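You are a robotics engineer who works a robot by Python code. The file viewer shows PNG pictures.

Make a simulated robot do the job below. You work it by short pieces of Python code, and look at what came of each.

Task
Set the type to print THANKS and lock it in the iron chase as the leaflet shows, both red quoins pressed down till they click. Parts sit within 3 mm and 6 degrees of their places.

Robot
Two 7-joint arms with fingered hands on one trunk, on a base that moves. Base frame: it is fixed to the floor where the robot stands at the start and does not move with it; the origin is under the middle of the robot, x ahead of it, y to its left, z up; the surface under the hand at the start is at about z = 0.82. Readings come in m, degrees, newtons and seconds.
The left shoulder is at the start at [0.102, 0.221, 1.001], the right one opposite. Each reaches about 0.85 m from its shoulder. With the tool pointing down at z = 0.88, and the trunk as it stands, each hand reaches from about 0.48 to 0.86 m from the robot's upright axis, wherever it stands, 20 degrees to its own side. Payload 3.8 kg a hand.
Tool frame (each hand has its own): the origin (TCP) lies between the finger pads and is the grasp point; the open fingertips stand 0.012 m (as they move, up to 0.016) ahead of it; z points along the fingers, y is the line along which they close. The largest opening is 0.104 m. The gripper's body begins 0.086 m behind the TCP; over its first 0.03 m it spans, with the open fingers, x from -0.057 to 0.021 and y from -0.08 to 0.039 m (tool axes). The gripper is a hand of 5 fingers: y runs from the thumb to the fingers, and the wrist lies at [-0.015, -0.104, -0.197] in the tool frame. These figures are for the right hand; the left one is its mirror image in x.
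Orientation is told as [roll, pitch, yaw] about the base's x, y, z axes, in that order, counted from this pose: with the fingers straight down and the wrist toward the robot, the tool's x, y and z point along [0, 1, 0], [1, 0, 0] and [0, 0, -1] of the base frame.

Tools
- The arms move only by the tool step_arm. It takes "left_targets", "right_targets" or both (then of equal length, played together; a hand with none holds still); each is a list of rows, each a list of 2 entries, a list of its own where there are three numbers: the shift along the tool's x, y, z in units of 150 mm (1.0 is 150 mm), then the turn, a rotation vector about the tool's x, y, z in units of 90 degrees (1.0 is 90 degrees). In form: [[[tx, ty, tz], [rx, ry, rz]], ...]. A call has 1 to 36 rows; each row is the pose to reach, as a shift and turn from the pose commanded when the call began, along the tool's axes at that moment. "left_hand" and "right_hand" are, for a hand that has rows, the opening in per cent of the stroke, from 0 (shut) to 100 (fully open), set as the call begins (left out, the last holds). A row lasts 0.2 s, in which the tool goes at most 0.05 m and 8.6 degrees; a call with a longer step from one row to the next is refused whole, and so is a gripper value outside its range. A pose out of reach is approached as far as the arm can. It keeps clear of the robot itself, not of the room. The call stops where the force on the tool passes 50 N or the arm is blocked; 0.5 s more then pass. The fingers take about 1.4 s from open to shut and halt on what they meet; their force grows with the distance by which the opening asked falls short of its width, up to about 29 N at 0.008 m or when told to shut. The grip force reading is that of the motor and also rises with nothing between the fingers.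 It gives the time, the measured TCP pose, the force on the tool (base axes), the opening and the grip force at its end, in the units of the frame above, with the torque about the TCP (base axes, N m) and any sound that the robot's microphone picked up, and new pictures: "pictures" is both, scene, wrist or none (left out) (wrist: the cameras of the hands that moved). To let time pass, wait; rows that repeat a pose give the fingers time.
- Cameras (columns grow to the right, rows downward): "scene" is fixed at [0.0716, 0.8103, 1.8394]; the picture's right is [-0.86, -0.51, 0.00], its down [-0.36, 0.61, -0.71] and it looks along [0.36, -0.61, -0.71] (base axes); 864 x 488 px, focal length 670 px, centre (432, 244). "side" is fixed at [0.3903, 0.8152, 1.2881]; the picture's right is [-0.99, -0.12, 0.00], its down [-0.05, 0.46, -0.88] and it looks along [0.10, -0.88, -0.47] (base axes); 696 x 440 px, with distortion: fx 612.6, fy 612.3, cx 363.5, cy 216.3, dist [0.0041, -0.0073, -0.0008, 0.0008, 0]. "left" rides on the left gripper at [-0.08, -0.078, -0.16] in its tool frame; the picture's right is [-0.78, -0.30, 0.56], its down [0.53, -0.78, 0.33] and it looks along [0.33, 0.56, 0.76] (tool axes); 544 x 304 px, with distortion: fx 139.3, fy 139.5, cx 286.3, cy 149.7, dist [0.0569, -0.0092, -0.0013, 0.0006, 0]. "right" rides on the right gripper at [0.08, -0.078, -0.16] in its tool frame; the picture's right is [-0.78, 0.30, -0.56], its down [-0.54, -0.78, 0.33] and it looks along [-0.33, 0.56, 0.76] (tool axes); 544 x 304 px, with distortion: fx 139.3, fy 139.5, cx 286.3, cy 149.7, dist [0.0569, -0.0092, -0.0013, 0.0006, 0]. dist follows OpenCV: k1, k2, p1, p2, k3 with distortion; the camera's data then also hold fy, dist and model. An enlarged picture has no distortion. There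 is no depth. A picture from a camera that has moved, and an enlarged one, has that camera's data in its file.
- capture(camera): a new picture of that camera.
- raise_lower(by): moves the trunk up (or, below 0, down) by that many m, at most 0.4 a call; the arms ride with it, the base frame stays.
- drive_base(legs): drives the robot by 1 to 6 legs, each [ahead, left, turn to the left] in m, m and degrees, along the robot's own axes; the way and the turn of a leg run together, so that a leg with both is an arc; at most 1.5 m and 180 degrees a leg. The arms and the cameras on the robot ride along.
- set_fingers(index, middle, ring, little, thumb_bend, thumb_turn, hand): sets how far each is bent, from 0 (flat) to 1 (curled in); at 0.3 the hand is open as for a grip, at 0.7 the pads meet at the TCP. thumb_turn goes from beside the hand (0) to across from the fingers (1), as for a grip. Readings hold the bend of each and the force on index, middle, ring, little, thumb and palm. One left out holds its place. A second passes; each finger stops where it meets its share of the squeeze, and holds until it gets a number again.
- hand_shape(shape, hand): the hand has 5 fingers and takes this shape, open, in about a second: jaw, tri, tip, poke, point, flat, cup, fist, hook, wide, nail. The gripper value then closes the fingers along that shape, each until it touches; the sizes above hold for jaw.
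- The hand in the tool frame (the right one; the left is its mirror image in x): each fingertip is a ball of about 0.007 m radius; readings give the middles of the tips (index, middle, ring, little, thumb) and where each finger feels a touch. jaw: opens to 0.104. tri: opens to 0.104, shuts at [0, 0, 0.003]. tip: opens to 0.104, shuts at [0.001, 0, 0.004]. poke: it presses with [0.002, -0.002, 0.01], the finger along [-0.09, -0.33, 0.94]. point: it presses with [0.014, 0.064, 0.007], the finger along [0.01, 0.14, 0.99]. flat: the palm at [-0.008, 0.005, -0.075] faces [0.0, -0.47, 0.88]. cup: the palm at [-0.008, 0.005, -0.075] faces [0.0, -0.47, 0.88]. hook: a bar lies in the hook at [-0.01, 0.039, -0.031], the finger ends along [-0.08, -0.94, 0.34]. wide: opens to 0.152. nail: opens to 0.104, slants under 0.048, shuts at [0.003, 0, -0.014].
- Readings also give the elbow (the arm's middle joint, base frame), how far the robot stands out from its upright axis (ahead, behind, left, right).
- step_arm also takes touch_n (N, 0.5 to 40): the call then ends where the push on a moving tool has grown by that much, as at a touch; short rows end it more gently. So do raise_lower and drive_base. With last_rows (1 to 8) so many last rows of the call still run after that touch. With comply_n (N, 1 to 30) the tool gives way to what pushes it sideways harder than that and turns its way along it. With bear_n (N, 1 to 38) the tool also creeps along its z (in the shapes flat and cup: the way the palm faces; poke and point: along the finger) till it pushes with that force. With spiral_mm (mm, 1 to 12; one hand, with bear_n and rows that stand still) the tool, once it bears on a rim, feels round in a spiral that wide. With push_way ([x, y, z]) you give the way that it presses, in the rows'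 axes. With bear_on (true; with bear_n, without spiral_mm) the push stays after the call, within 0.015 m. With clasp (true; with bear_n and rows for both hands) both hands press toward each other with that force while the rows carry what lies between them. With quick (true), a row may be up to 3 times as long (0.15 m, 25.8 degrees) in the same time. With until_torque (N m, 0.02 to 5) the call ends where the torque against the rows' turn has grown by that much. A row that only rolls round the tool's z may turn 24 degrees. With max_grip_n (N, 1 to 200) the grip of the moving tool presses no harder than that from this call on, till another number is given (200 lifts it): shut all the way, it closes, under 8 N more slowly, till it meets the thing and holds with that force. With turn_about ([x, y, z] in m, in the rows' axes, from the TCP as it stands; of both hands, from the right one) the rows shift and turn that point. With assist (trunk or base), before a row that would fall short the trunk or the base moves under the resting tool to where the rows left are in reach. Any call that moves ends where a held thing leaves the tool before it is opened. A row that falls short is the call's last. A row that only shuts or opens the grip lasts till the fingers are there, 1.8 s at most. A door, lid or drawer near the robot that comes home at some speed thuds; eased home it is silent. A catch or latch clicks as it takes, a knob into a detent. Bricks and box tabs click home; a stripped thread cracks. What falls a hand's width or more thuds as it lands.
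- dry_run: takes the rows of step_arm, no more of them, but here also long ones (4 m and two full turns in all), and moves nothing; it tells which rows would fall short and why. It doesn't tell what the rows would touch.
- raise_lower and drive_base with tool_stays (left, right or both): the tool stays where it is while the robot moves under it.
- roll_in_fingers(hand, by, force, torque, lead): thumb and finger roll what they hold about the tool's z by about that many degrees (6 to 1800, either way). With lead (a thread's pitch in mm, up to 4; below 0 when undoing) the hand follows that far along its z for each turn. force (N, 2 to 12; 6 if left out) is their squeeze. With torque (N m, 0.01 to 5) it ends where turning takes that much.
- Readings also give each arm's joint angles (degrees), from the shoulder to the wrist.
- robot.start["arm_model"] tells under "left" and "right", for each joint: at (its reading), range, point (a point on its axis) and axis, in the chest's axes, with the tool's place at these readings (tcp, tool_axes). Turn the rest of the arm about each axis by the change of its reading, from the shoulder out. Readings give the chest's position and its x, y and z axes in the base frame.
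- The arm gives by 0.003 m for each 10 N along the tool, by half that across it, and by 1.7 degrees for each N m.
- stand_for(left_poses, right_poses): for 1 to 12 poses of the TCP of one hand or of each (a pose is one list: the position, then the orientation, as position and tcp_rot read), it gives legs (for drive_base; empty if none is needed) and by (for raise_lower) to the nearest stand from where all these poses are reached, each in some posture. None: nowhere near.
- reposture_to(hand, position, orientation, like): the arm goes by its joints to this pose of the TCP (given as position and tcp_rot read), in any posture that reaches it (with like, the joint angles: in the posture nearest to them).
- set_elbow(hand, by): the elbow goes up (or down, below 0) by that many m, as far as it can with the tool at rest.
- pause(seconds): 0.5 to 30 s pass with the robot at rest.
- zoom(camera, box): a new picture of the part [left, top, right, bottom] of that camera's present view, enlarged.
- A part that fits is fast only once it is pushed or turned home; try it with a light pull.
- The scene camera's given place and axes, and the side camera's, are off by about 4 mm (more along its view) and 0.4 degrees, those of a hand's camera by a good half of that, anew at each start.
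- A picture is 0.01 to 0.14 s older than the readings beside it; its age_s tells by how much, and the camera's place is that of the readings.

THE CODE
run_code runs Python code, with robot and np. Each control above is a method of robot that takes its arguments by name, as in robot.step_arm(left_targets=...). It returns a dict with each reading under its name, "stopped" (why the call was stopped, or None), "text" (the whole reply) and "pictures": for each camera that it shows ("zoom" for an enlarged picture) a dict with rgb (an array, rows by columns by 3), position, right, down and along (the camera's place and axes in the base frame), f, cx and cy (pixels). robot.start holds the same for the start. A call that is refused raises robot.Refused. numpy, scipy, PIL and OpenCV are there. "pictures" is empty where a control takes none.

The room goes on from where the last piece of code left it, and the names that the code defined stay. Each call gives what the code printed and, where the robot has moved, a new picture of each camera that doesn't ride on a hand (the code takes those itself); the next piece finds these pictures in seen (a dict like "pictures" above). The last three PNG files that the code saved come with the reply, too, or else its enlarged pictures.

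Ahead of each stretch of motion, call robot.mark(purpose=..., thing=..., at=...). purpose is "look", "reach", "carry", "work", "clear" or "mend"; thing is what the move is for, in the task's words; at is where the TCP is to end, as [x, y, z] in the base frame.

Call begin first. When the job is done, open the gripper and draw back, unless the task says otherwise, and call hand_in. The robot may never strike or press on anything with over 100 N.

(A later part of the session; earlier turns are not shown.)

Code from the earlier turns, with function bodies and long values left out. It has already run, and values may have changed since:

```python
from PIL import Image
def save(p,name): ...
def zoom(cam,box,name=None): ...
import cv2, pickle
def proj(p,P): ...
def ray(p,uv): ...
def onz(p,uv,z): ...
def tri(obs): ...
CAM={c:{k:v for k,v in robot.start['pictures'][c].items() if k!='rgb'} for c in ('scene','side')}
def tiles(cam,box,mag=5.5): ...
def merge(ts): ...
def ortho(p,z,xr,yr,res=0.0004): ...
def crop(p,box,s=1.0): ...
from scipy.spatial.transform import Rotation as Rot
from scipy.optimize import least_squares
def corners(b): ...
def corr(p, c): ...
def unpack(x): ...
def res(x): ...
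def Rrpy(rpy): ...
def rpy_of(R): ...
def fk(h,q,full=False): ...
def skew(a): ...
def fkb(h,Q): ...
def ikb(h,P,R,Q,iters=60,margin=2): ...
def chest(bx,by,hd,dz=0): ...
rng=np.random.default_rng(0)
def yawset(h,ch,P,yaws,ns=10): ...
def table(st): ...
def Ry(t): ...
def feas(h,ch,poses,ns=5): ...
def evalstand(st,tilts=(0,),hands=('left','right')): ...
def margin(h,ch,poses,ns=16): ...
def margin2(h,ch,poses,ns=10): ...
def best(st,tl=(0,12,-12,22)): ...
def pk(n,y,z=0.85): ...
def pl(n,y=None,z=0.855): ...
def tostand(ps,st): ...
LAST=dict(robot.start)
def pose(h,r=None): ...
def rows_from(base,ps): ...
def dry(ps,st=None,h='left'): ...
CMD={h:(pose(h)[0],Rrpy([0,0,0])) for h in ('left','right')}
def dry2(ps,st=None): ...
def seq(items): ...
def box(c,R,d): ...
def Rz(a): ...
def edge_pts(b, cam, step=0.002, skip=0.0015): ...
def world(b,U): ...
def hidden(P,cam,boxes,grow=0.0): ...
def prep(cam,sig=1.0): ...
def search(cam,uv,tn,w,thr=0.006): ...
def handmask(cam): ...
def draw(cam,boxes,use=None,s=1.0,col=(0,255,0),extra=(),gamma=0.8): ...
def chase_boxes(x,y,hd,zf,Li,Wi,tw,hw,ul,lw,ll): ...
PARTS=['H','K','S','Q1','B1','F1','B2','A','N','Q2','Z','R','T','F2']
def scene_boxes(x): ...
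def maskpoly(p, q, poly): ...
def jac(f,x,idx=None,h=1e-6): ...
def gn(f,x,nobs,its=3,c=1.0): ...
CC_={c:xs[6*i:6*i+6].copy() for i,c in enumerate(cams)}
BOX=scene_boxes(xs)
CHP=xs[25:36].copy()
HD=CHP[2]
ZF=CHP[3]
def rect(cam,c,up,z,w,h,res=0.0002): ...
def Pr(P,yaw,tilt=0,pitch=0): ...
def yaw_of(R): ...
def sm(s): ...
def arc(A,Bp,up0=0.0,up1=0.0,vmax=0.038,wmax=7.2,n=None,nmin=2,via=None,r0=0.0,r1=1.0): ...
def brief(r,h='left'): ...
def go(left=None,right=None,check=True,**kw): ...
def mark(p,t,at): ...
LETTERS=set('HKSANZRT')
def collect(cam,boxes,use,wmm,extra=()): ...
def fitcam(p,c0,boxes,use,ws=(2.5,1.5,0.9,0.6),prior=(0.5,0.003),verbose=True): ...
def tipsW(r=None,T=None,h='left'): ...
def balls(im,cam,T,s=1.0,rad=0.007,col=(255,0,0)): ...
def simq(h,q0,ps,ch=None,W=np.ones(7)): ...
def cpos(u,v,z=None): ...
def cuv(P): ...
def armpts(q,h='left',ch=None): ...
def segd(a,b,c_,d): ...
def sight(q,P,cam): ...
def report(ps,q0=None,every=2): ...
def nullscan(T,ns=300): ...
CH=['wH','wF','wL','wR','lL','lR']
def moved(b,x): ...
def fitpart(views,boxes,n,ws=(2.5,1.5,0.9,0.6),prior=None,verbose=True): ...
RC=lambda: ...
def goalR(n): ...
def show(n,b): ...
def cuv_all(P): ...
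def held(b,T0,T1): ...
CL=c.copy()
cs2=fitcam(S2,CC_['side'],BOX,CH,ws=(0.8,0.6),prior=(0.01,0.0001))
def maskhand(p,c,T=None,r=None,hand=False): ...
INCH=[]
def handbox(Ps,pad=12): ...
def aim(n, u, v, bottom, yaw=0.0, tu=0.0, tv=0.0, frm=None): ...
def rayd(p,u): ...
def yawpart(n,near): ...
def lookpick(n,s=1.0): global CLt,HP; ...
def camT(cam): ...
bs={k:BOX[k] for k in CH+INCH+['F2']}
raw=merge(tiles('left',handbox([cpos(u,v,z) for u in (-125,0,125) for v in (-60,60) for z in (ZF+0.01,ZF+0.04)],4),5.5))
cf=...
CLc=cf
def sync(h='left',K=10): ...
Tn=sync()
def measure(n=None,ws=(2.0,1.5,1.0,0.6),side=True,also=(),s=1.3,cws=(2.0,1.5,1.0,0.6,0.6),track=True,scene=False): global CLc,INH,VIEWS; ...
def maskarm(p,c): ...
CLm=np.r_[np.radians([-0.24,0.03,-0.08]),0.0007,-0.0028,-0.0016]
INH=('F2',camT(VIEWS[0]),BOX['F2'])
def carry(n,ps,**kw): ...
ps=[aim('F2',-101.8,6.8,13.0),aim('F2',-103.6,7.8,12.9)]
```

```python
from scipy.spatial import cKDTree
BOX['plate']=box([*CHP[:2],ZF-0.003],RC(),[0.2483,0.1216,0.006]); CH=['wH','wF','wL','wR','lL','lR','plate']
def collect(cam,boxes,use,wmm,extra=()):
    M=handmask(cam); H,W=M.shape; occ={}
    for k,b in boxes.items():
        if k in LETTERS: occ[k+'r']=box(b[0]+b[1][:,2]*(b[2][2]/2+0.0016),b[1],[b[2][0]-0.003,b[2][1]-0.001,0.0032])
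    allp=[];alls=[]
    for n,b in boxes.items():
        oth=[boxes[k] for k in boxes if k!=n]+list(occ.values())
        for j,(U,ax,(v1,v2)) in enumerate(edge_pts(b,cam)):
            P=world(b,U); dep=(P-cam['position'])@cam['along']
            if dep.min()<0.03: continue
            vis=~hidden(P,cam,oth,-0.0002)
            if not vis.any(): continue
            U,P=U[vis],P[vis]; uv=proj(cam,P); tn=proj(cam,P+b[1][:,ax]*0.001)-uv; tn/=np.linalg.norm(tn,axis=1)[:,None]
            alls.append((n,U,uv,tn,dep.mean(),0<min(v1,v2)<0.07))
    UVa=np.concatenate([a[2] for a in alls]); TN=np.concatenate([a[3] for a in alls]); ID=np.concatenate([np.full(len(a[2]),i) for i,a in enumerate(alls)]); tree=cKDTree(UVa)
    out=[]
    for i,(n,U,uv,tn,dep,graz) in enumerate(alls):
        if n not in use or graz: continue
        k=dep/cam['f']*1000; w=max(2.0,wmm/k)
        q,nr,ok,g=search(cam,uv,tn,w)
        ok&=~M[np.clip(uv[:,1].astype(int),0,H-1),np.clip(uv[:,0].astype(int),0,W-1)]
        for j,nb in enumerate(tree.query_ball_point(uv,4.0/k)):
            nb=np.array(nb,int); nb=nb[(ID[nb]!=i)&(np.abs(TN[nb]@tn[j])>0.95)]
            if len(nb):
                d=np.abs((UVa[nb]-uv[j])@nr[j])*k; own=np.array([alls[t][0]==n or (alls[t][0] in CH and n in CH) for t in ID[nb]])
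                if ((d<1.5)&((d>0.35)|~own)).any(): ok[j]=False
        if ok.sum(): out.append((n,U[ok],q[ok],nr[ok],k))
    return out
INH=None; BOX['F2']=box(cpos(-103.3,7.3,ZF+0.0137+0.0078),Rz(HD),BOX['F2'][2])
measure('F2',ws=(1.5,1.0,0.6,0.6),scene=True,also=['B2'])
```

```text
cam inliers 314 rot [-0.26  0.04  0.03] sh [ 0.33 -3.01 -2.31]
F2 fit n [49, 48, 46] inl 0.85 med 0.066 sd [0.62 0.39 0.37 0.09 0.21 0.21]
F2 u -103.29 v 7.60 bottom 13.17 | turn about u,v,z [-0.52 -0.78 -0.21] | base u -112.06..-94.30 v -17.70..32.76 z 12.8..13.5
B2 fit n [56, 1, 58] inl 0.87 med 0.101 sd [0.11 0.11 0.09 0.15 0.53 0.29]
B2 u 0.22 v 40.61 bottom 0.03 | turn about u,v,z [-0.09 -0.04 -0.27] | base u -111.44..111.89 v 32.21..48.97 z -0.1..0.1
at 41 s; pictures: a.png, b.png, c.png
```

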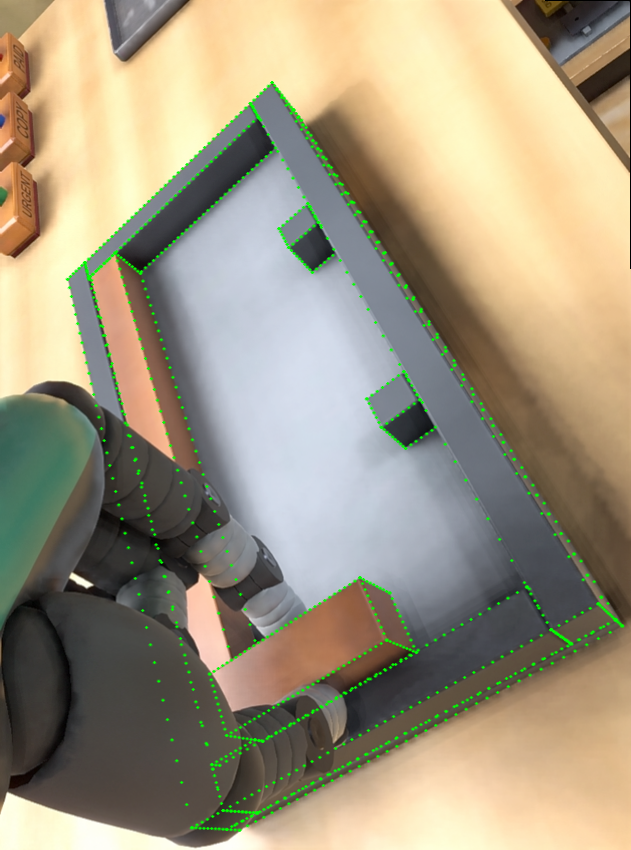

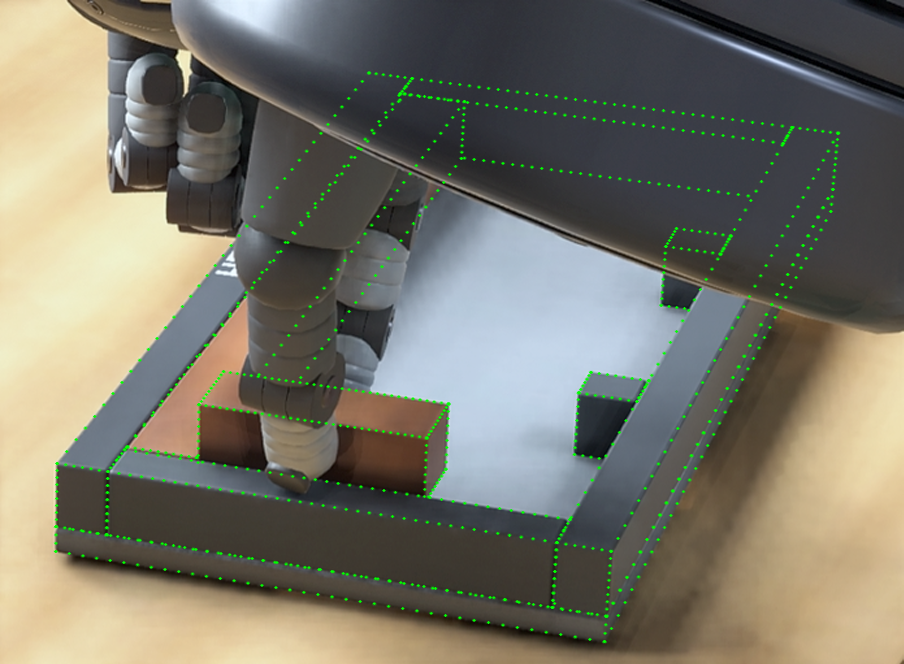

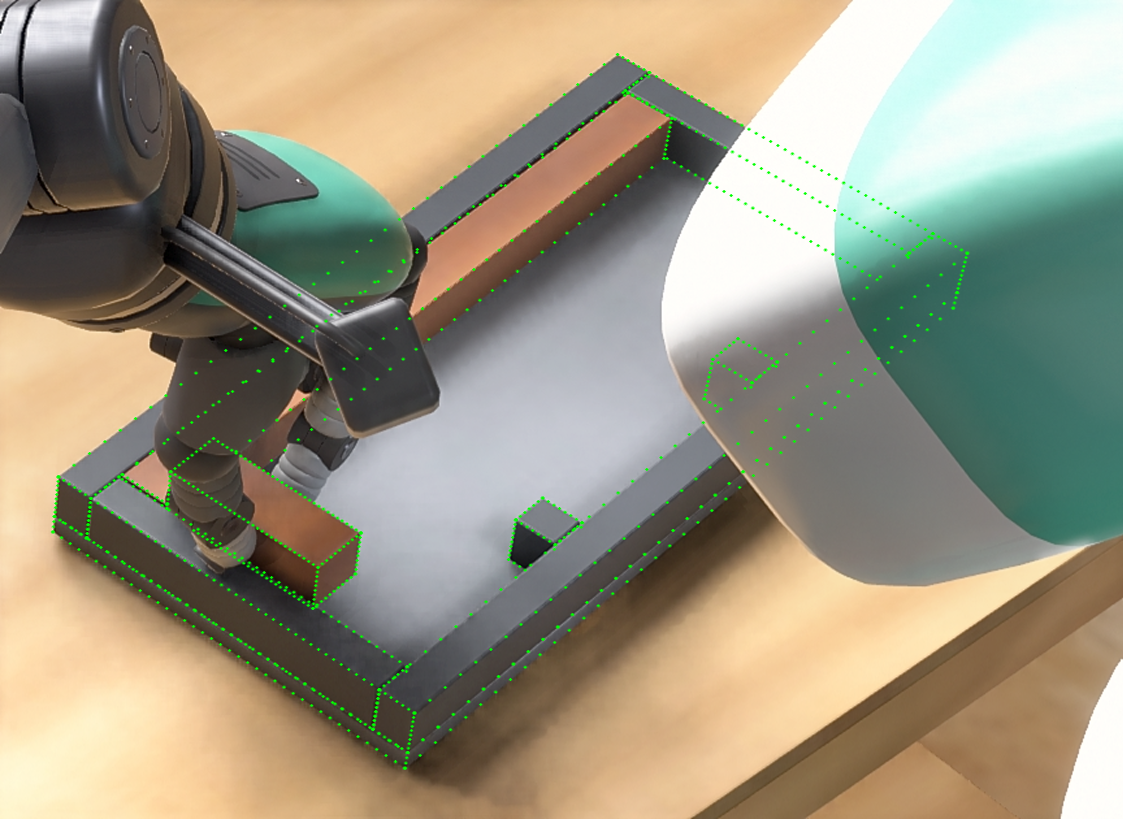

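```python
def release(n,pct,**kw):
    mark('clear',NAME[n],CMD['left'][0])
    r=go([CMD['left']],left_hand=pct)
    b=BOX[n]; yaw=np.degrees(np.arctan2(b[1][1,0],b[1][0,0])); BOX[n]=box([*b[0][:2],ZF+b[2][2]/2],Rz(yaw),b[2]); INCH.append(n)
    measure(None,also=[n]+kw.pop('also',[]),**kw); return r
NAME={'F2':'short bar for the left end','F1':'short bar for the right end','B1':'long bar for the foot','B2':'long bar for the head','Q1':'long red quoin','Q2':'short red quoin',**{k:'type '+k for k in 'THANKS'}}
r=release('F2',24,scene=True)
```

```text
t 42.7 stopped None | pos [ 0.4057 -0.1189  0.8569] rot [1.0, -1.0, -104.5] | err mm [-0.4 -0.   0.7] deg [ 0.13 -0.1   0.27]
  F [0.4, -0.3, 0.1] M [-0.03, -0.01, -0.01] open 0.0257 grip 0.1 ff [0.0, 0.0, 0.0, 0.0, 0.0, 0.1]
  tips [[0.0005, 0.0191, 0.004], [0.0077, -0.004, -0.0509], [0.0246, -0.007, -0.0607], [0.0374, -0.0071, -0.0658], [-0.0014, -0.0194, 0.0029]] q [135.3, 19.7, -108.0, 106.1, 133.7, -42.3, -36.8] elbow [0.3617, 0.2939, 1.1242]
  > left joints allow a turn about the tool's z of: [150.0, -40.0]
cam inliers 335 rot [-0.23  0.03  0.04] sh [ 0.47 -2.88 -2.29]
F2 fit n [42, 24, 38] inl 0.91 med 0.058 sd [0.11 0.11 0.36 0.1  0.17 0.18]
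F2 u -102.73 v 6.80 bottom -0.17 | turn about u,v,z [-0.01  0.    0.39] | base u -111.68..-93.77 v -18.46..32.06 z -0.2..-0.2
at 43 s; pictures: scene, side, a.png, b.png, c.png
```

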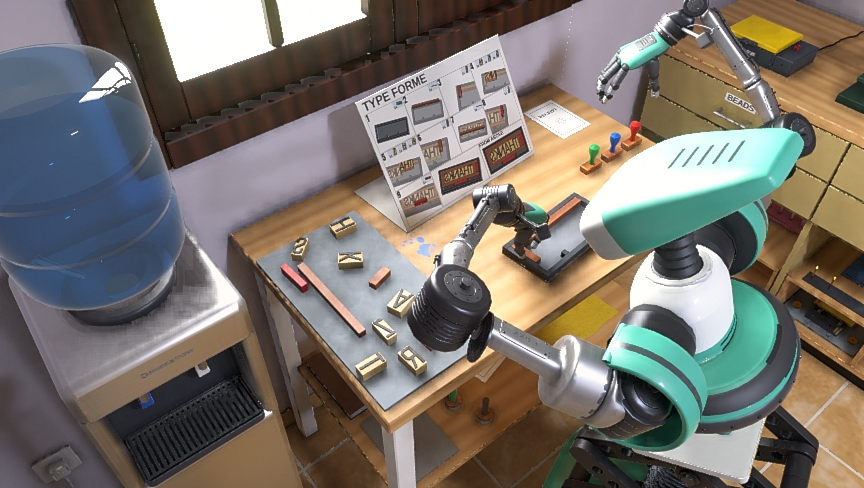

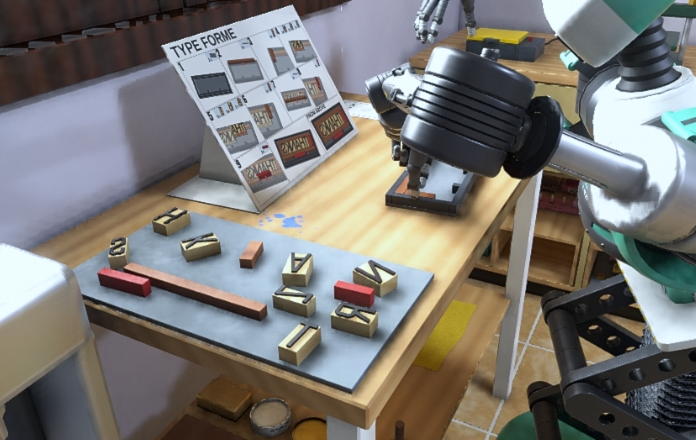

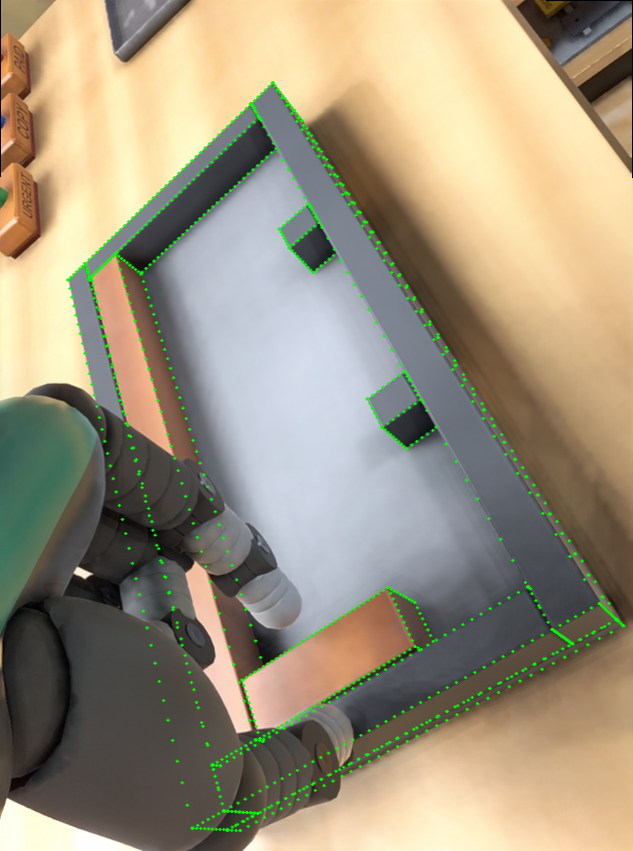

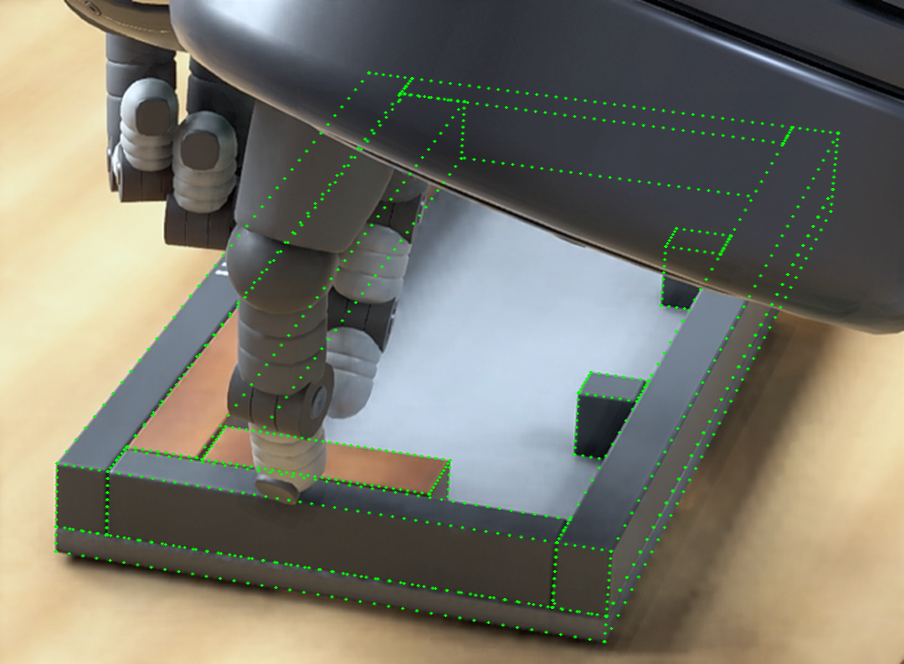

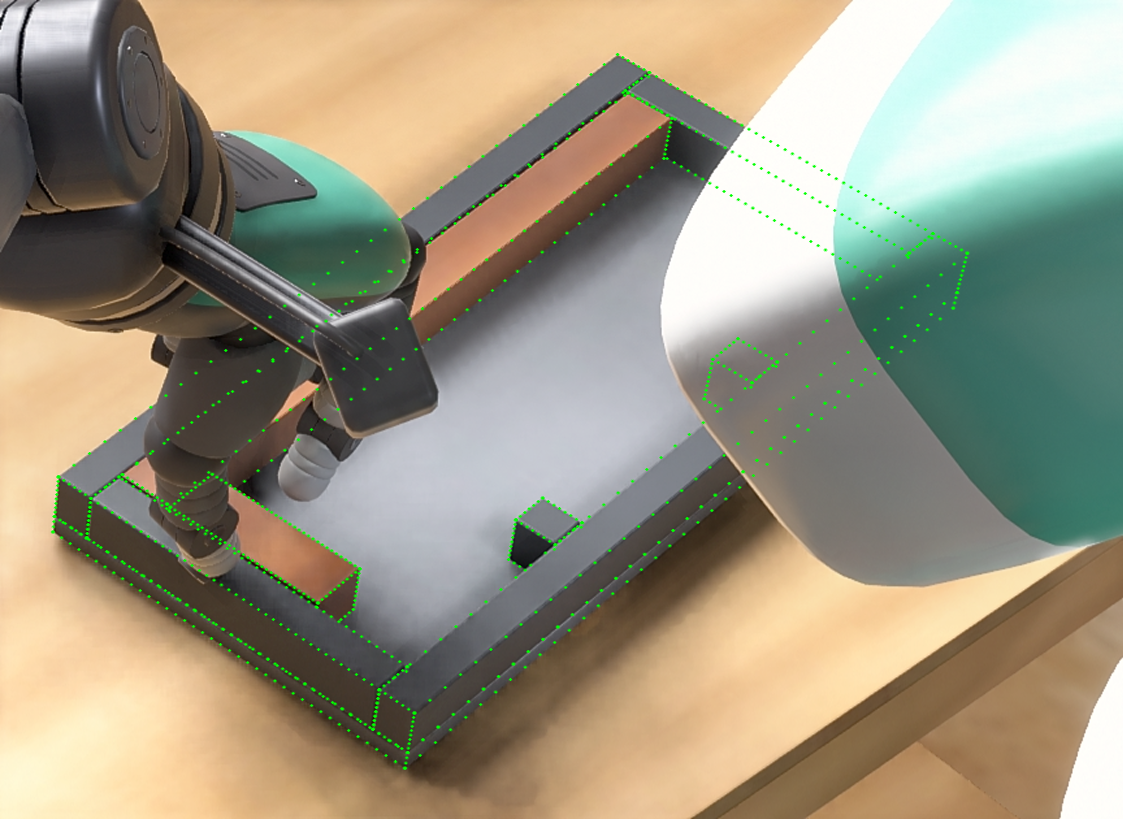

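```python
def hover(n,yaw,pitch=-2,z=0.873,pct=58,tilt=0,up0=0.08,up1=0.06,run=True,**kw):
    hv=Pr([*BOX[n][0][:2],z],yaw,tilt,pitch); L=arc(CMD['left'],hv,up0,up1,**kw)
    o=simq('left',LAST['left_joint angles'],L); print('rows',len(L),'min elbow z',min(e[2][2] for e in o).round(3),'end elbow',o[-1][2].round(3))
    d=robot.dry_run(left_targets=rows_from(CMD['left'],L+[Pr([*BOX[n][0][:2],0.847],yaw,tilt,pitch)]))['text'].split('\n')[0]; print(d)
    if run and 'every row' in d:
        mark('reach',NAME[n],hv[0]); return go(L,left_hand=pct)
def tipviews(TT,cams_=('side','scene')):
    global TV
    TV={}; ims=[]; T=tipsW(T=TT)[[0,4]]; mid=T.mean(0)
    for c in cams_:
        u=proj(robot.start['pictures'][c],mid); f=CAM[c]['f']; d=np.linalg.norm(mid-CAM[c]['position']); hw=0.06*f/d
        p=corr(zoom(c,[u[0]-hw,u[1]-hw*0.55,u[0]+hw,u[1]+hw*0.6]),CC_[c]); TV[c]=p; ims.append(balls(draw(p,{k:BOX[k] for k in PARTS},gamma=0.65),p,T)[:440])
    Image.fromarray(np.hstack(ims)).save('b.png')
r=hover('N',yawpart('N',-38))
TT=lookpick('N'); tipviews(TT)
```

```text
rows 14 min elbow z 1.105 end elbow [0.187 0.482 1.105]
every row is in reach
t 45.9 stopped None | pos [0.4541 0.1358 0.8725] rot [-0.2, -1.9, -38.4] | err mm [-1.   0.3 -0.5] deg [-0.09  0.2   0.03]
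  F [-0.3, -0.1, 1.0] M [0.0, -0.05, 0.01] open 0.058 grip 0.1 ff [0.1, 0.0, 0.0, 0.0, 0.0, 0.0]
  tips [[-0.0006, 0.0372, 0.0041], [0.0086, -0.0044, -0.0467], [0.0248, -0.0076, -0.0562], [0.0362, -0.0092, -0.0619], [0.0001, -0.0376, 0.003]] q [146.5, 72.9, -115.7, 137.0, 87.3, -54.4, 29.1] elbow [0.1939, 0.49, 1.0632]
  > left joints allow a turn about the tool's z of: [200.0, -160.0]
cam fit: n 385 inl 0.7 med mm 0.108 rot [-0.16  0.01 -0.11] sh [ 1.57 -3.36 -1.07]
true-read [ 1.2 -0.3 -0.5] true-cmd [ 0.1 -0.  -1. ] rot [-0.24  0.2   0.06]
at 46 s; pictures: scene, side, a.png, b.png
```

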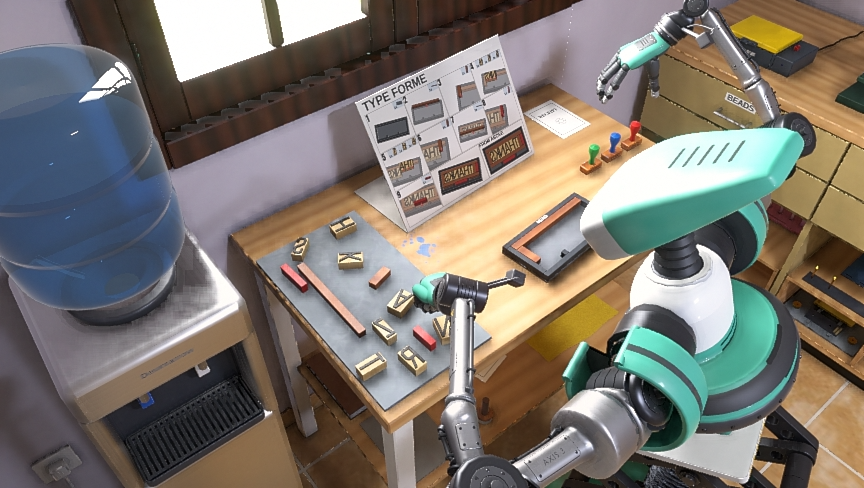

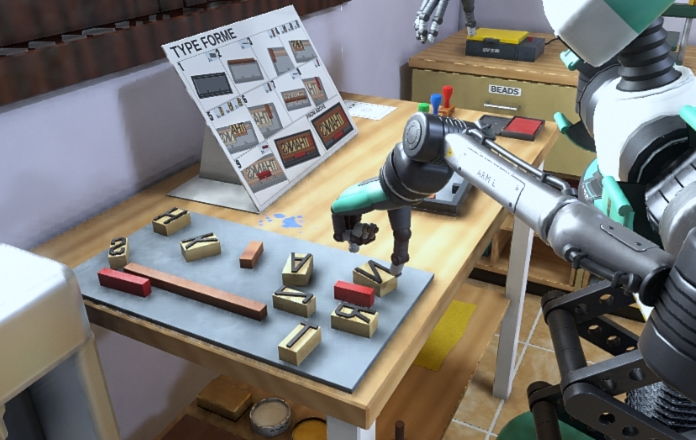

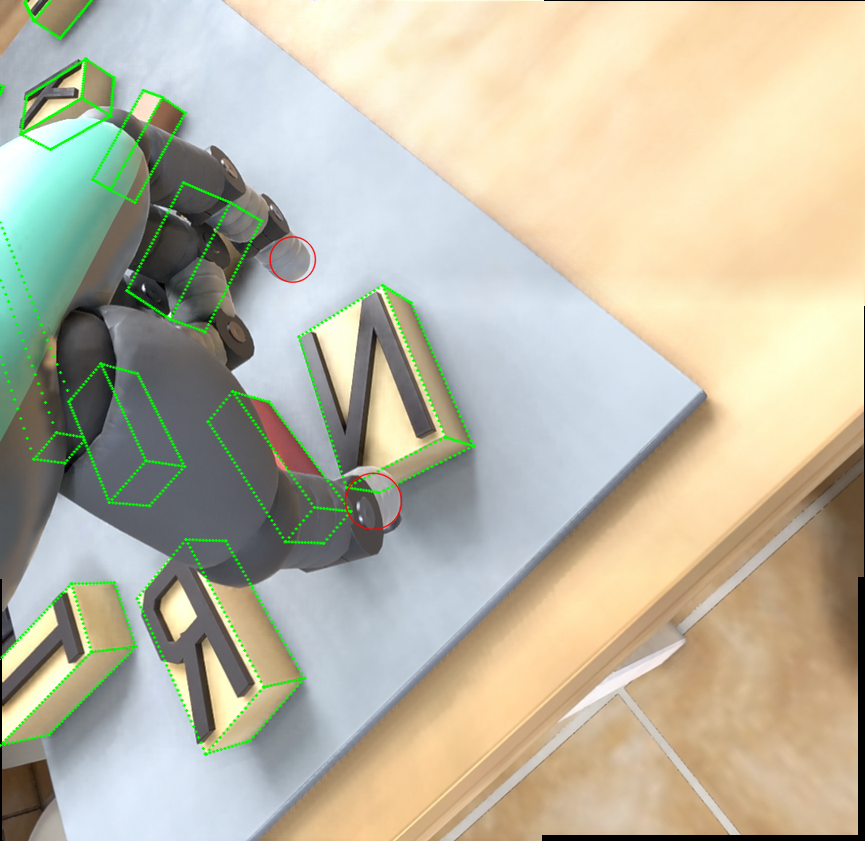

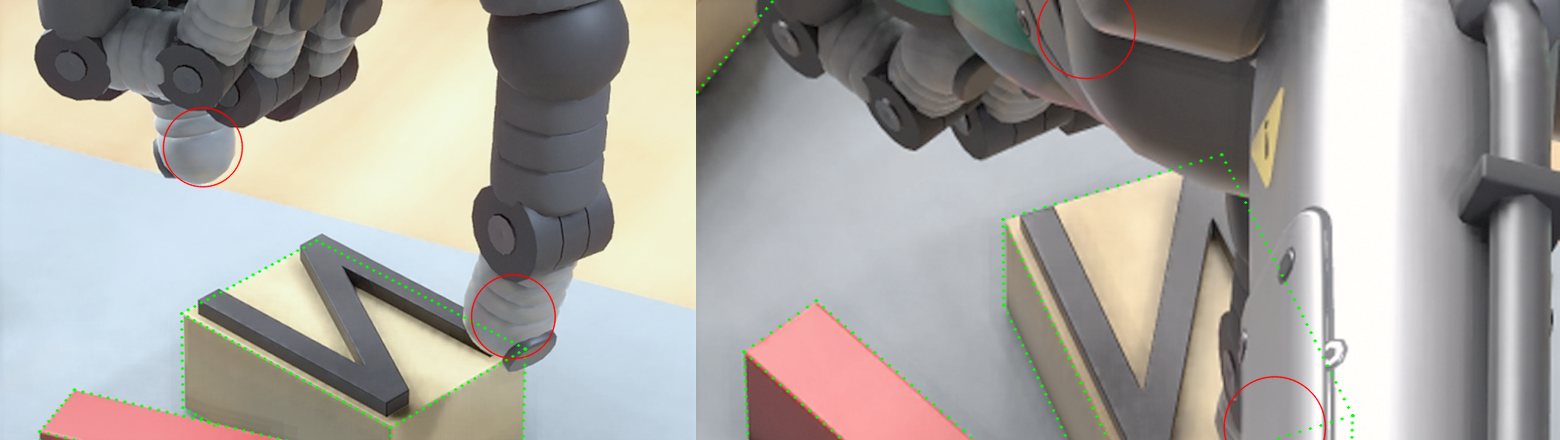

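```python
def grasp(n,TT,depth=0.0026,force=7,width=None,off=(0,0)):
    P,R=TT; b=BOX[n]; w=width or b[2][0]
    ti=P+R@[-0.0005,w/2+0.006,0.0042]; th=P+R@[-0.0005,-w/2-0.0066,0.003]; mid=(ti+th)/2
    d=np.r_[b[0][:2]+off-mid[:2],b[0][2]+b[2][2]/2-depth-max(ti[2],th[2])]; print('descent',(d*1000).round(1))
    Tt=(P+d,R); g=(CMD['left'][0]+d,CMD['left'][1])
    mark('reach',NAME[n],g[0]); r=go(arc(CMD['left'],g,n=4))
    if r is None or r['stopped']: return None
    r=go([g],left_hand=0,max_grip_n=force)
    return r if abs(r['left_opening']-w+0.002)<0.004 else None
def bring(n,u,v,bottom=26,up0=0.10,up1=0.055,run=True,**kw):
    global INH
    t=aim(n,u,v,bottom); L=arc(CMD['left'],t,up0,up1,**kw); INH=None
    o=simq('left',LAST['left_joint angles'],L); print('rows',len(L),'min elbow z',min(e[2][2] for e in o).round(3),'end elbow',o[-1][2].round(3))
    if run: mark('carry',NAME[n],t[0]); return carry(n,L)
r=grasp('N',TT)
if r:
    r=bring('N',-23.8,4.5,22)
    measure('N',ws=(4,3,2,1.2,0.7),cws=(3,2,1.5,1,0.6),scene=True)
```

```text
descent [  0.3   0.3 -23.7]
t 47.0 stopped None | pos [0.4564 0.1361 0.8491] rot [-0.2, -1.9, -38.4] | err mm [ 0.9  0.2 -0.2] deg [-0.09  0.2   0.03]
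  F [-0.5, -0.1, 0.5] M [0.0, 0.0, 0.03] open 0.058 grip 0.0 ff [0.0, 0.0, 0.1, 0.1, 0.1, 0.0]
  tips [[-0.0006, 0.0372, 0.0041], [0.0086, -0.0044, -0.0467], [0.0248, -0.0076, -0.0562], [0.0362, -0.0092, -0.0619], [0.0001, -0.0376, 0.003]] q [143.3, 73.1, -117.3, 137.8, 82.4, -52.0, 30.5] elbow [0.1977, 0.4939, 1.0541]
  > left joints allow a turn about the tool's z of: [200.0, -160.0]
t 48.3 stopped None | pos [0.4565 0.1362 0.8494] rot [-0.1, -1.9, -38.4] | err mm [1.  0.3 0.1] deg [-0.02  0.14  0.03]
  F [0.2, -1.2, 0.8] M [-0.03, -0.01, 0.02] open 0.0459 grip 6.8 ff [6.0, 0.0, 0.0, 0.0, 6.2, 0.0]
  tips [[0.0003, 0.03, 0.0037], [0.008, -0.0037, -0.0534], [0.0254, -0.0063, -0.0597], [0.0364, -0.0066, -0.066], [0.0004, -0.031, 0.0021]] q [143.3, 73.1, -117.3, 137.8, 82.4, -52.0, 30.5] elbow [0.1977, 0.4939, 1.0541]
  > left_touch: [[-0.0001, 0.0256, 0.0041], -, -, -, [-0.0001, -0.0247, 0.0027]]
  > left joints allow a turn about the tool's z of: [200.0, -160.0]
rows 14 min elbow z 1.055 end elbow [0.315 0.149 1.189]
t 51.6 stopped None | pos [ 0.3842 -0.1963  0.8708] rot [0.1, -2.1, -14.3] | err mm [ 1.6 -0.6 -0.5] deg [ 0.07 -0.12 -0.01]
  F [-0.3, 0.1, -0.1] M [0.02, -0.02, -0.01] open 0.0454 grip 7.4 ff [6.0, 0.0, 0.0, 0.0, 6.0, 0.0]
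  tips [[0.0003, 0.03, 0.0037], [0.0086, -0.0035, -0.0596], [0.0248, -0.0047, -0.0654], [0.0368, -0.0061, -0.07], [0.0004, -0.031, 0.0021]] q [138.5, -6.9, -96.3, 106.2, 76.9, -79.0, 103.0] elbow [0.3518, 0.1582, 1.1452]
  > left_touch: [[0.0002, 0.0263, 0.0037], -, -, -, [-0.0003, -0.0256, 0.003]]
  > left joints allow a turn about the tool's z of: [170.0, -50.0]
cam inliers 277 rot [-0.15 -0.03 -0.03] sh [ 1.22 -2.95 -1.7 ]
N fit n [77, 76, 42] inl 0.58 med 0.161 sd [0.42 0.29 0.24 0.09 0.1  0.12]
N u -22.40 v 7.27 bottom 22.68 | turn about u,v,z [ 0.17 -2.6  -0.33] | base u -38.99..-4.90 v -18.08..32.67 z 21.8..23.5
at 52 s; pictures: scene, side, a.png, b.png, c.png
```

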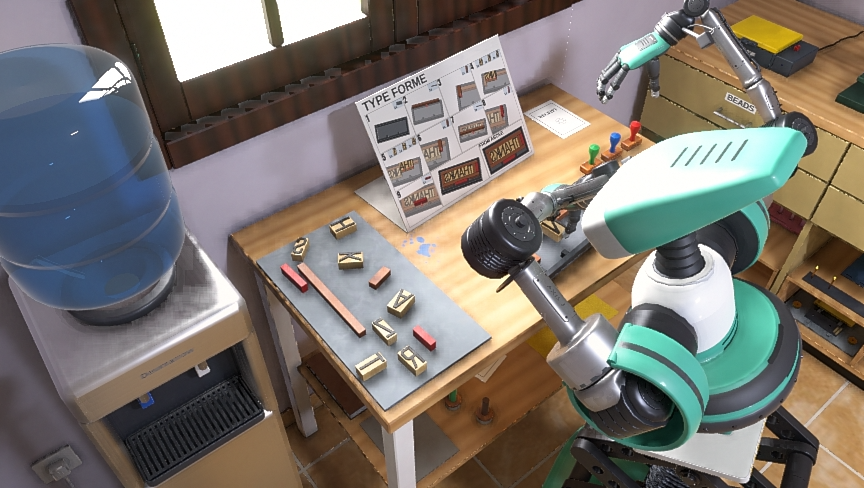

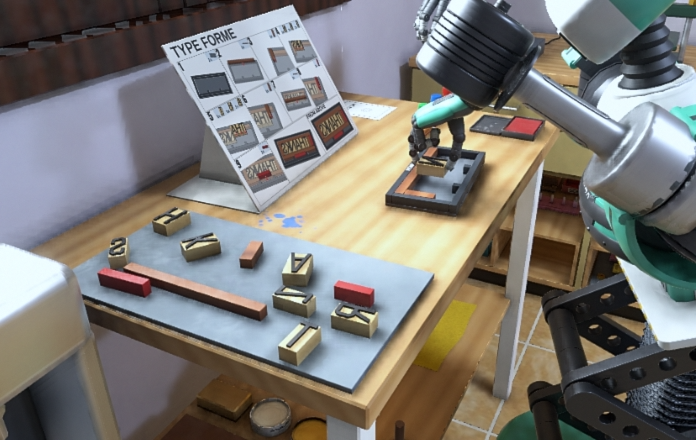

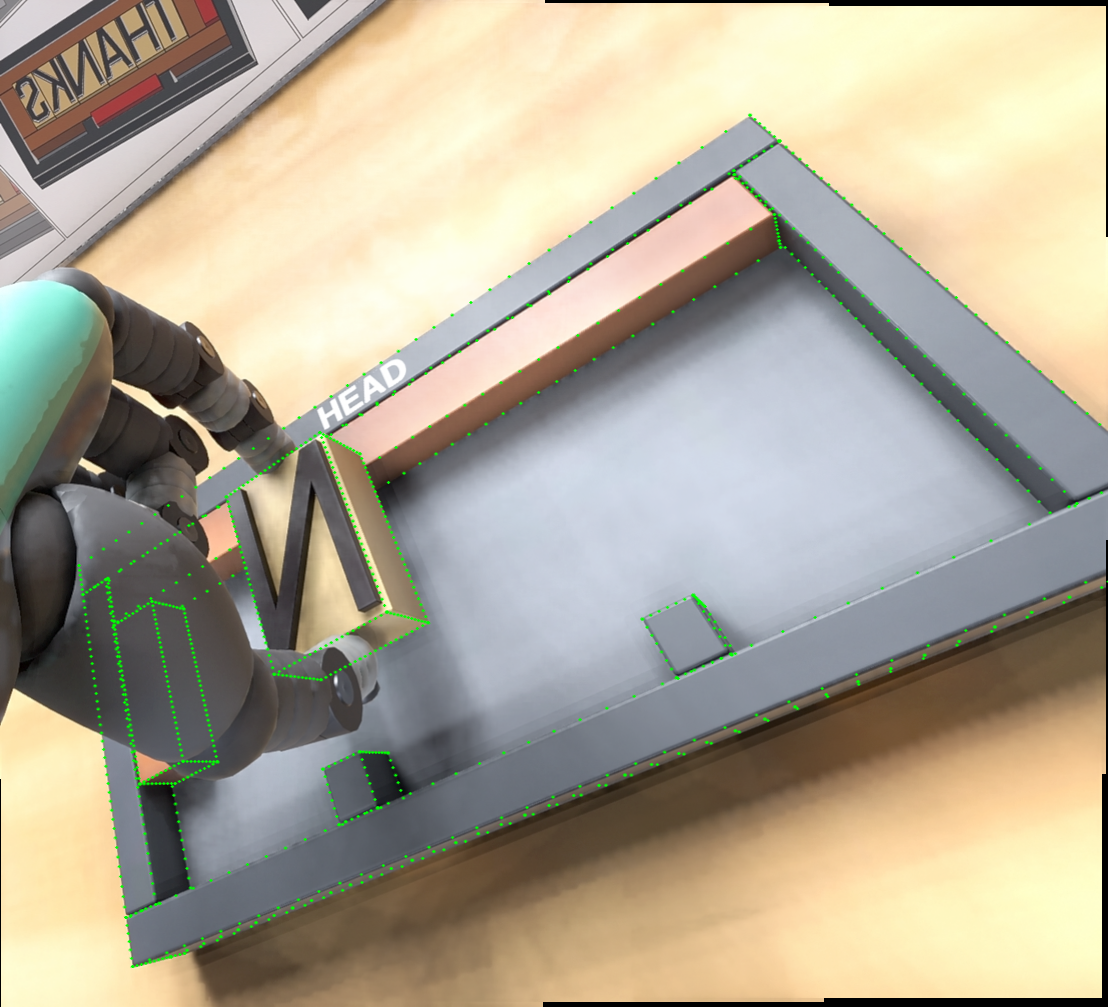

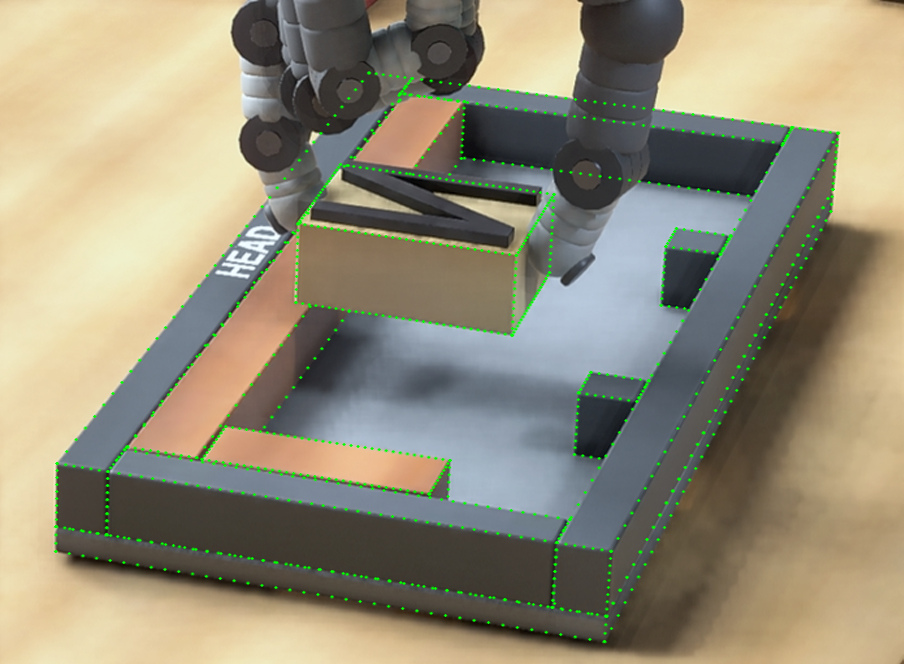

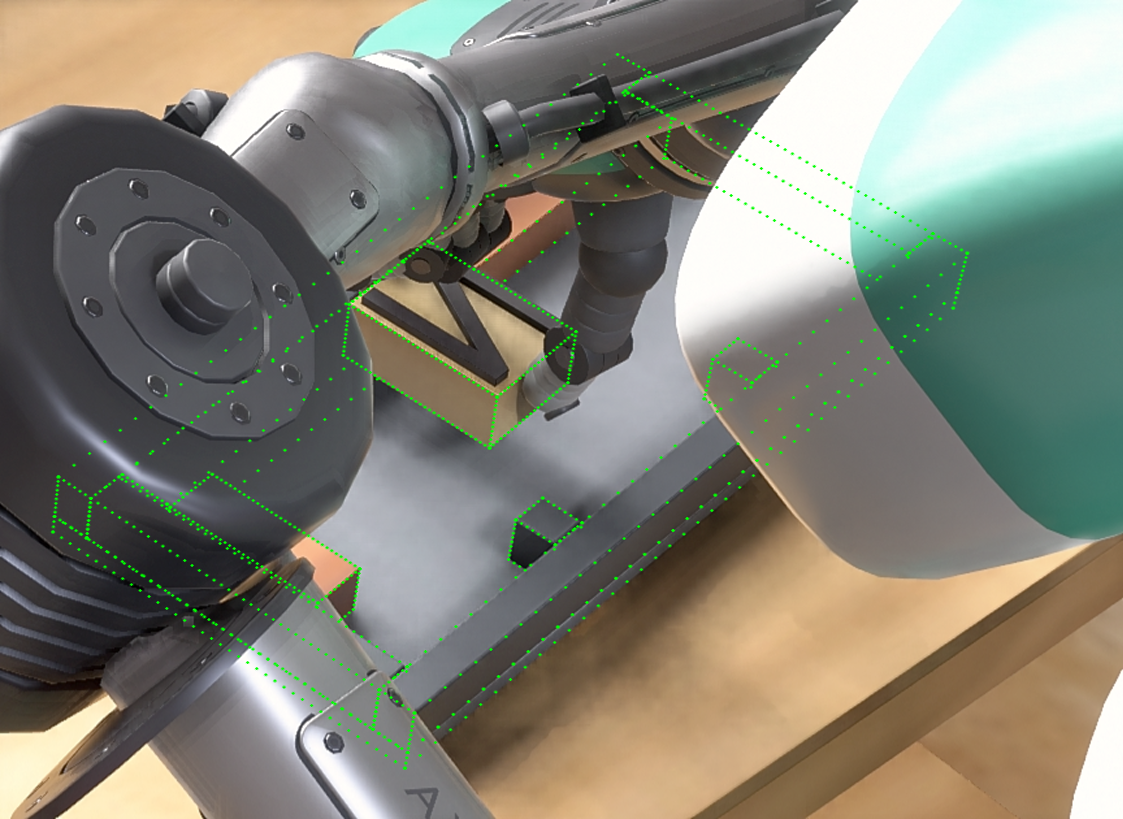

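```python
def setin(n,way,touch=4,**kw):
    ps=[aim(n,*w) for w in way]; mark('carry',NAME[n],ps[-1][0]); r=carry(n,ps,touch_n=touch); measure(n,**kw); return r
r=setin('N',[(-23.0,6.4,20),(-23.6,5.9,15.5),(-23.8,5.9,11),(-23.8,7.0,8.2),(-23.8,8.3,7.4)],also=['B2'])
```

```text
t 53.1 stopped None | pos [ 0.3827 -0.1952  0.8552] rot [2.4, -1.7, -14.0] | err mm [-1.1 -0.1 -0.9] deg [-0.16  0.18  0.03]
  F [0.3, -1.1, -0.5] M [0.02, -0.04, -0.06] open 0.0454 grip 7.2 ff [5.9, 0.0, 0.0, 0.0, 6.0, 0.0]
  tips [[0.0003, 0.03, 0.0037], [0.0086, -0.0035, -0.0596], [0.0248, -0.0047, -0.0654], [0.0368, -0.0061, -0.07], [0.0004, -0.031, 0.0021]] q [130.2, -8.3, -93.1, 105.0, 71.0, -87.5, 100.8] elbow [0.3654, 0.1506, 1.103]
  > left_touch: [[-0.0002, 0.0257, 0.0038], -, -, -, [0.0003, -0.0252, 0.0031]]
  > left joints allow a turn about the tool's z of: [170.0, -40.0]
cam inliers 252 rot [-0.2   0.   -0.06] sh [ 0.64 -3.76 -1.39]
N u -23.88 v 7.16 bottom 7.49 | turn about u,v,z [-0.32 -0.1   0.14] | base u -40.85..-6.89 v -18.21..32.42 z 7.3..7.7
N fit n [81, 83] inl 0.66 med 0.144 sd [0.4  0.31 0.25 0.11 0.1  0.12]
N u -23.80 v 7.06 bottom 7.62 | turn about u,v,z [-0.41 -0.83  0.3 ] | base u -40.70..-6.61 v -18.37..32.36 z 7.2..8.0
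B2 fit n [52, 30] inl 0.84 med 0.092 sd [0.11 0.11 0.09 0.17 0.22 0.28]
B2 u -0.06 v 40.82 bottom 0.07 | turn about u,v,z [-0.12 -0.05 -0.19] | base u -111.71..111.60 v 32.58..49.03 z -0.0..0.2
at 53 s; pictures: scene, side, a.png, b.png
```

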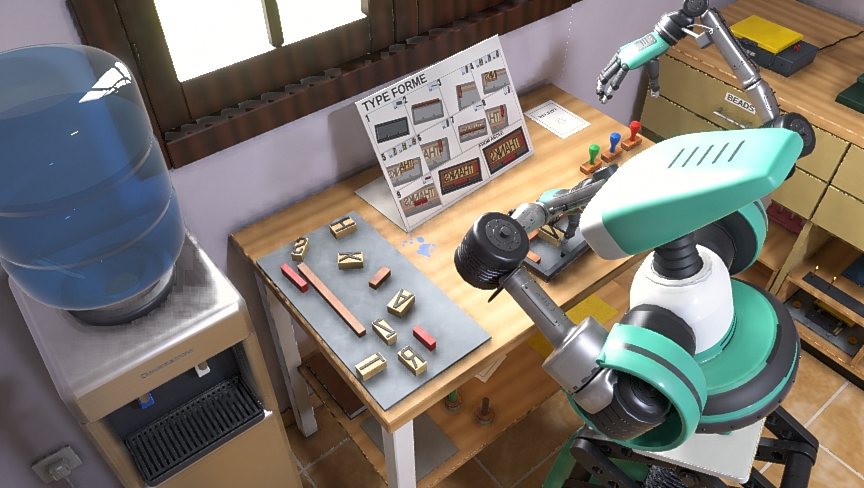

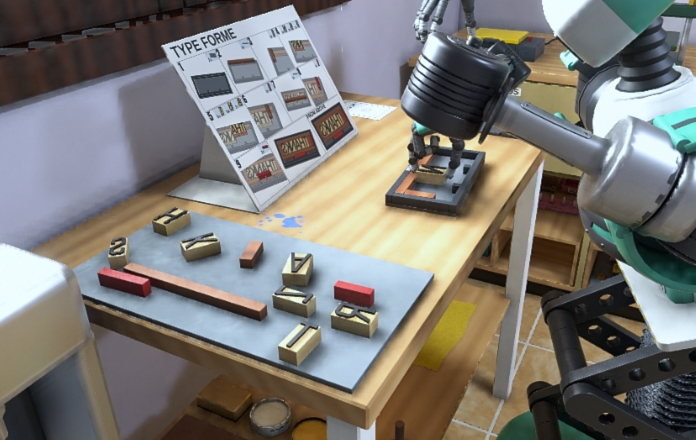

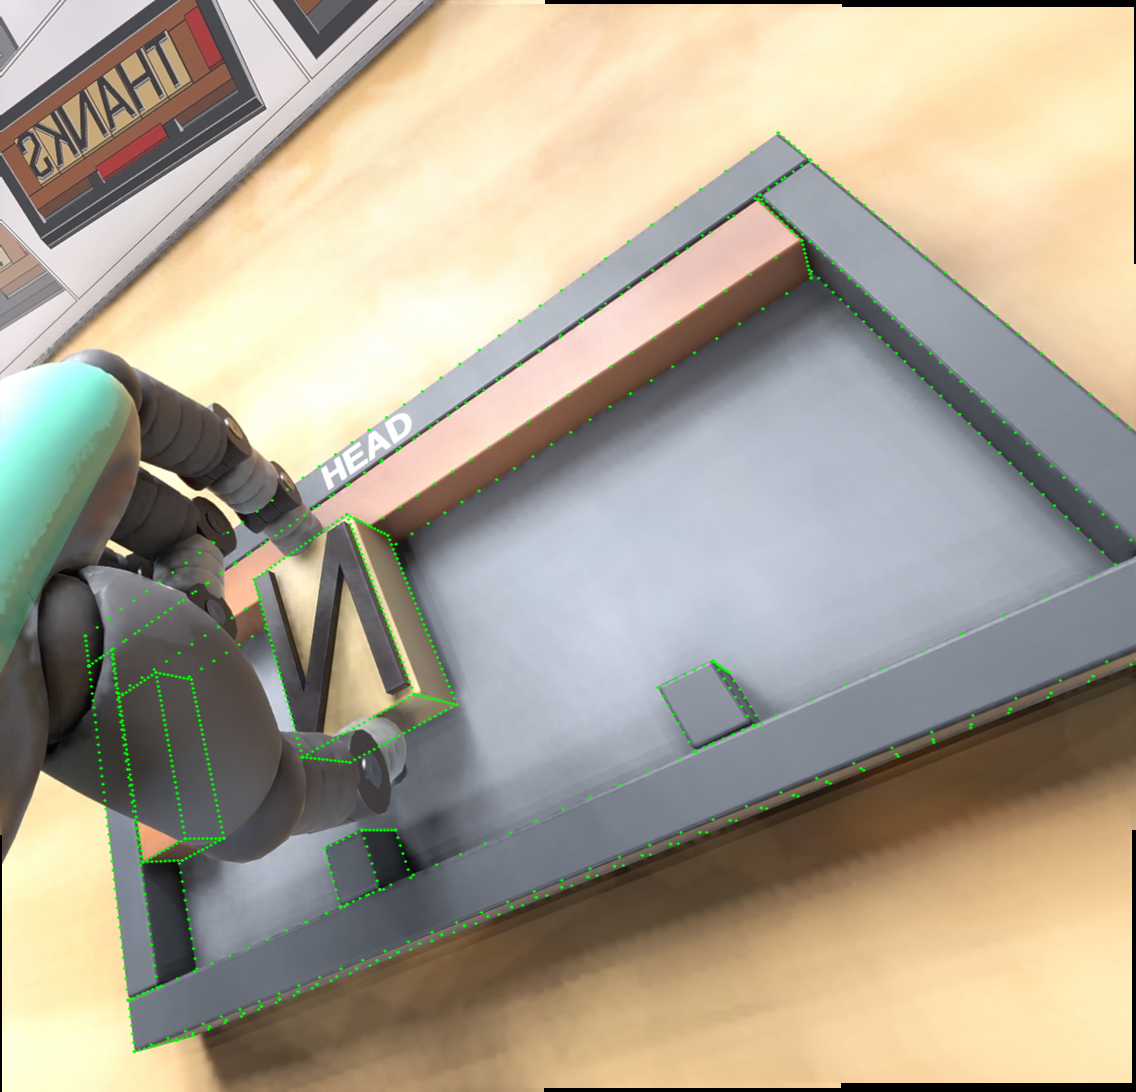

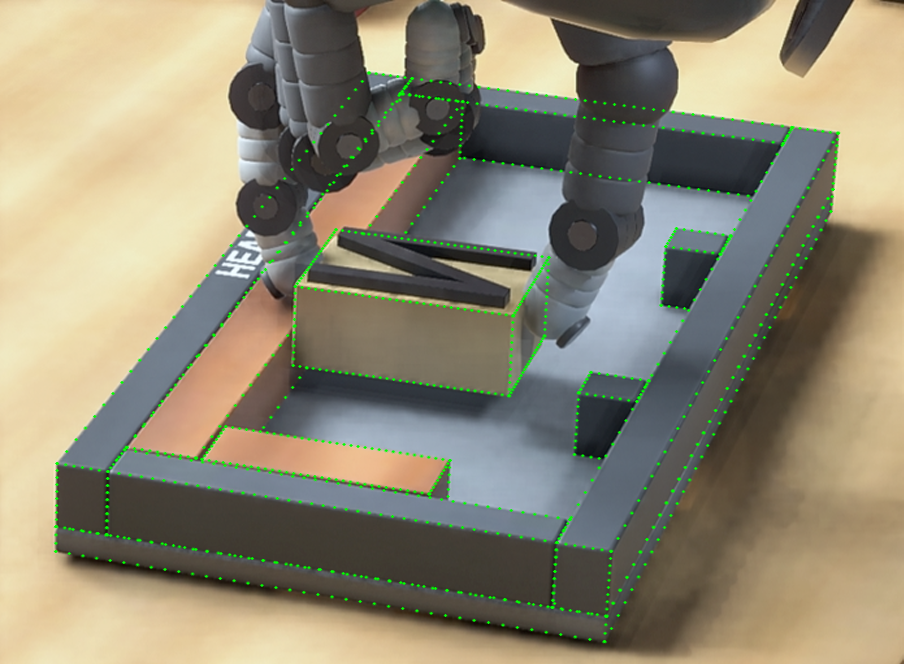

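```python
t=aim('N',-23.8,8.1,6.9); mark('carry',NAME['N'],t[0]); r=carry('N',[t])
BOX['N']=moved(BOX['N'],np.r_[0,0,0,RC()@[0,-0.0007,0]])
r=release('N',56)
```

```text
t 53.5 stopped None | pos [ 0.3838 -0.1969  0.856 ] rot [3.6, -2.0, -14.6] | err mm [-1.  -1.4  0.6] deg [ 0.23  0.2  -0.22]
  F [-0.7, -0.2, -0.7] M [0.01, 0.0, -0.05] open 0.0451 grip 6.6 ff [5.7, 0.1, 0.0, 0.0, 6.8, 0.0]
  tips [[0.0003, 0.03, 0.0037], [0.0086, -0.0035, -0.0596], [0.0248, -0.0047, -0.0654], [0.0368, -0.0061, -0.07], [0.0004, -0.031, 0.0021]] q [129.5, -8.9, -92.7, 104.4, 70.2, -88.8, 99.6] elbow [0.3688, 0.1488, 1.1008]
  > left_touch: [[-0.0001, 0.0249, 0.004], -, -, -, [0.0008, -0.0255, 0.0026]]
  > left joints allow a turn about the tool's z of: [160.0, -40.0]
t 55.0 stopped None | pos [ 0.384  -0.1971  0.8558] rot [3.5, -2.2, -14.5] | err mm [-0.8 -1.6  0.4] deg [ 0.08  0.03 -0.13]
  F [0.3, 0.4, 0.4] M [-0.01, 0.02, -0.01] open 0.0589 grip 0.0 ff [0.0, 0.0, 0.0, 0.0, 0.0, 0.1]
  tips [[0.0002, 0.0364, 0.0047], [0.0089, -0.0042, -0.0485], [0.0253, -0.0068, -0.057], [0.0357, -0.0079, -0.0643], [-0.0002, -0.0373, 0.0025]] q [129.5, -8.9, -92.8, 104.4, 70.1, -88.7, 99.6] elbow [0.3688, 0.1488, 1.1008]
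  > left joints allow a turn about the tool's z of: [160.0, -40.0]
cam inliers 257 rot [-0.15 -0.13  0.02] sh [ 2.04 -4.48 -1.1 ]
N fit n [89, 101] inl 0.8 med 0.098 sd [0.11 0.11 0.21 0.07 0.08 0.08]
N u -23.81 v 7.82 bottom -0.34 | turn about u,v,z [-0.02  0.   -0.11] | base u -40.78..-6.85 v -17.49..33.13 z -0.3..-0.3
at 55 s; pictures: scene, side, a.png, b.png
```

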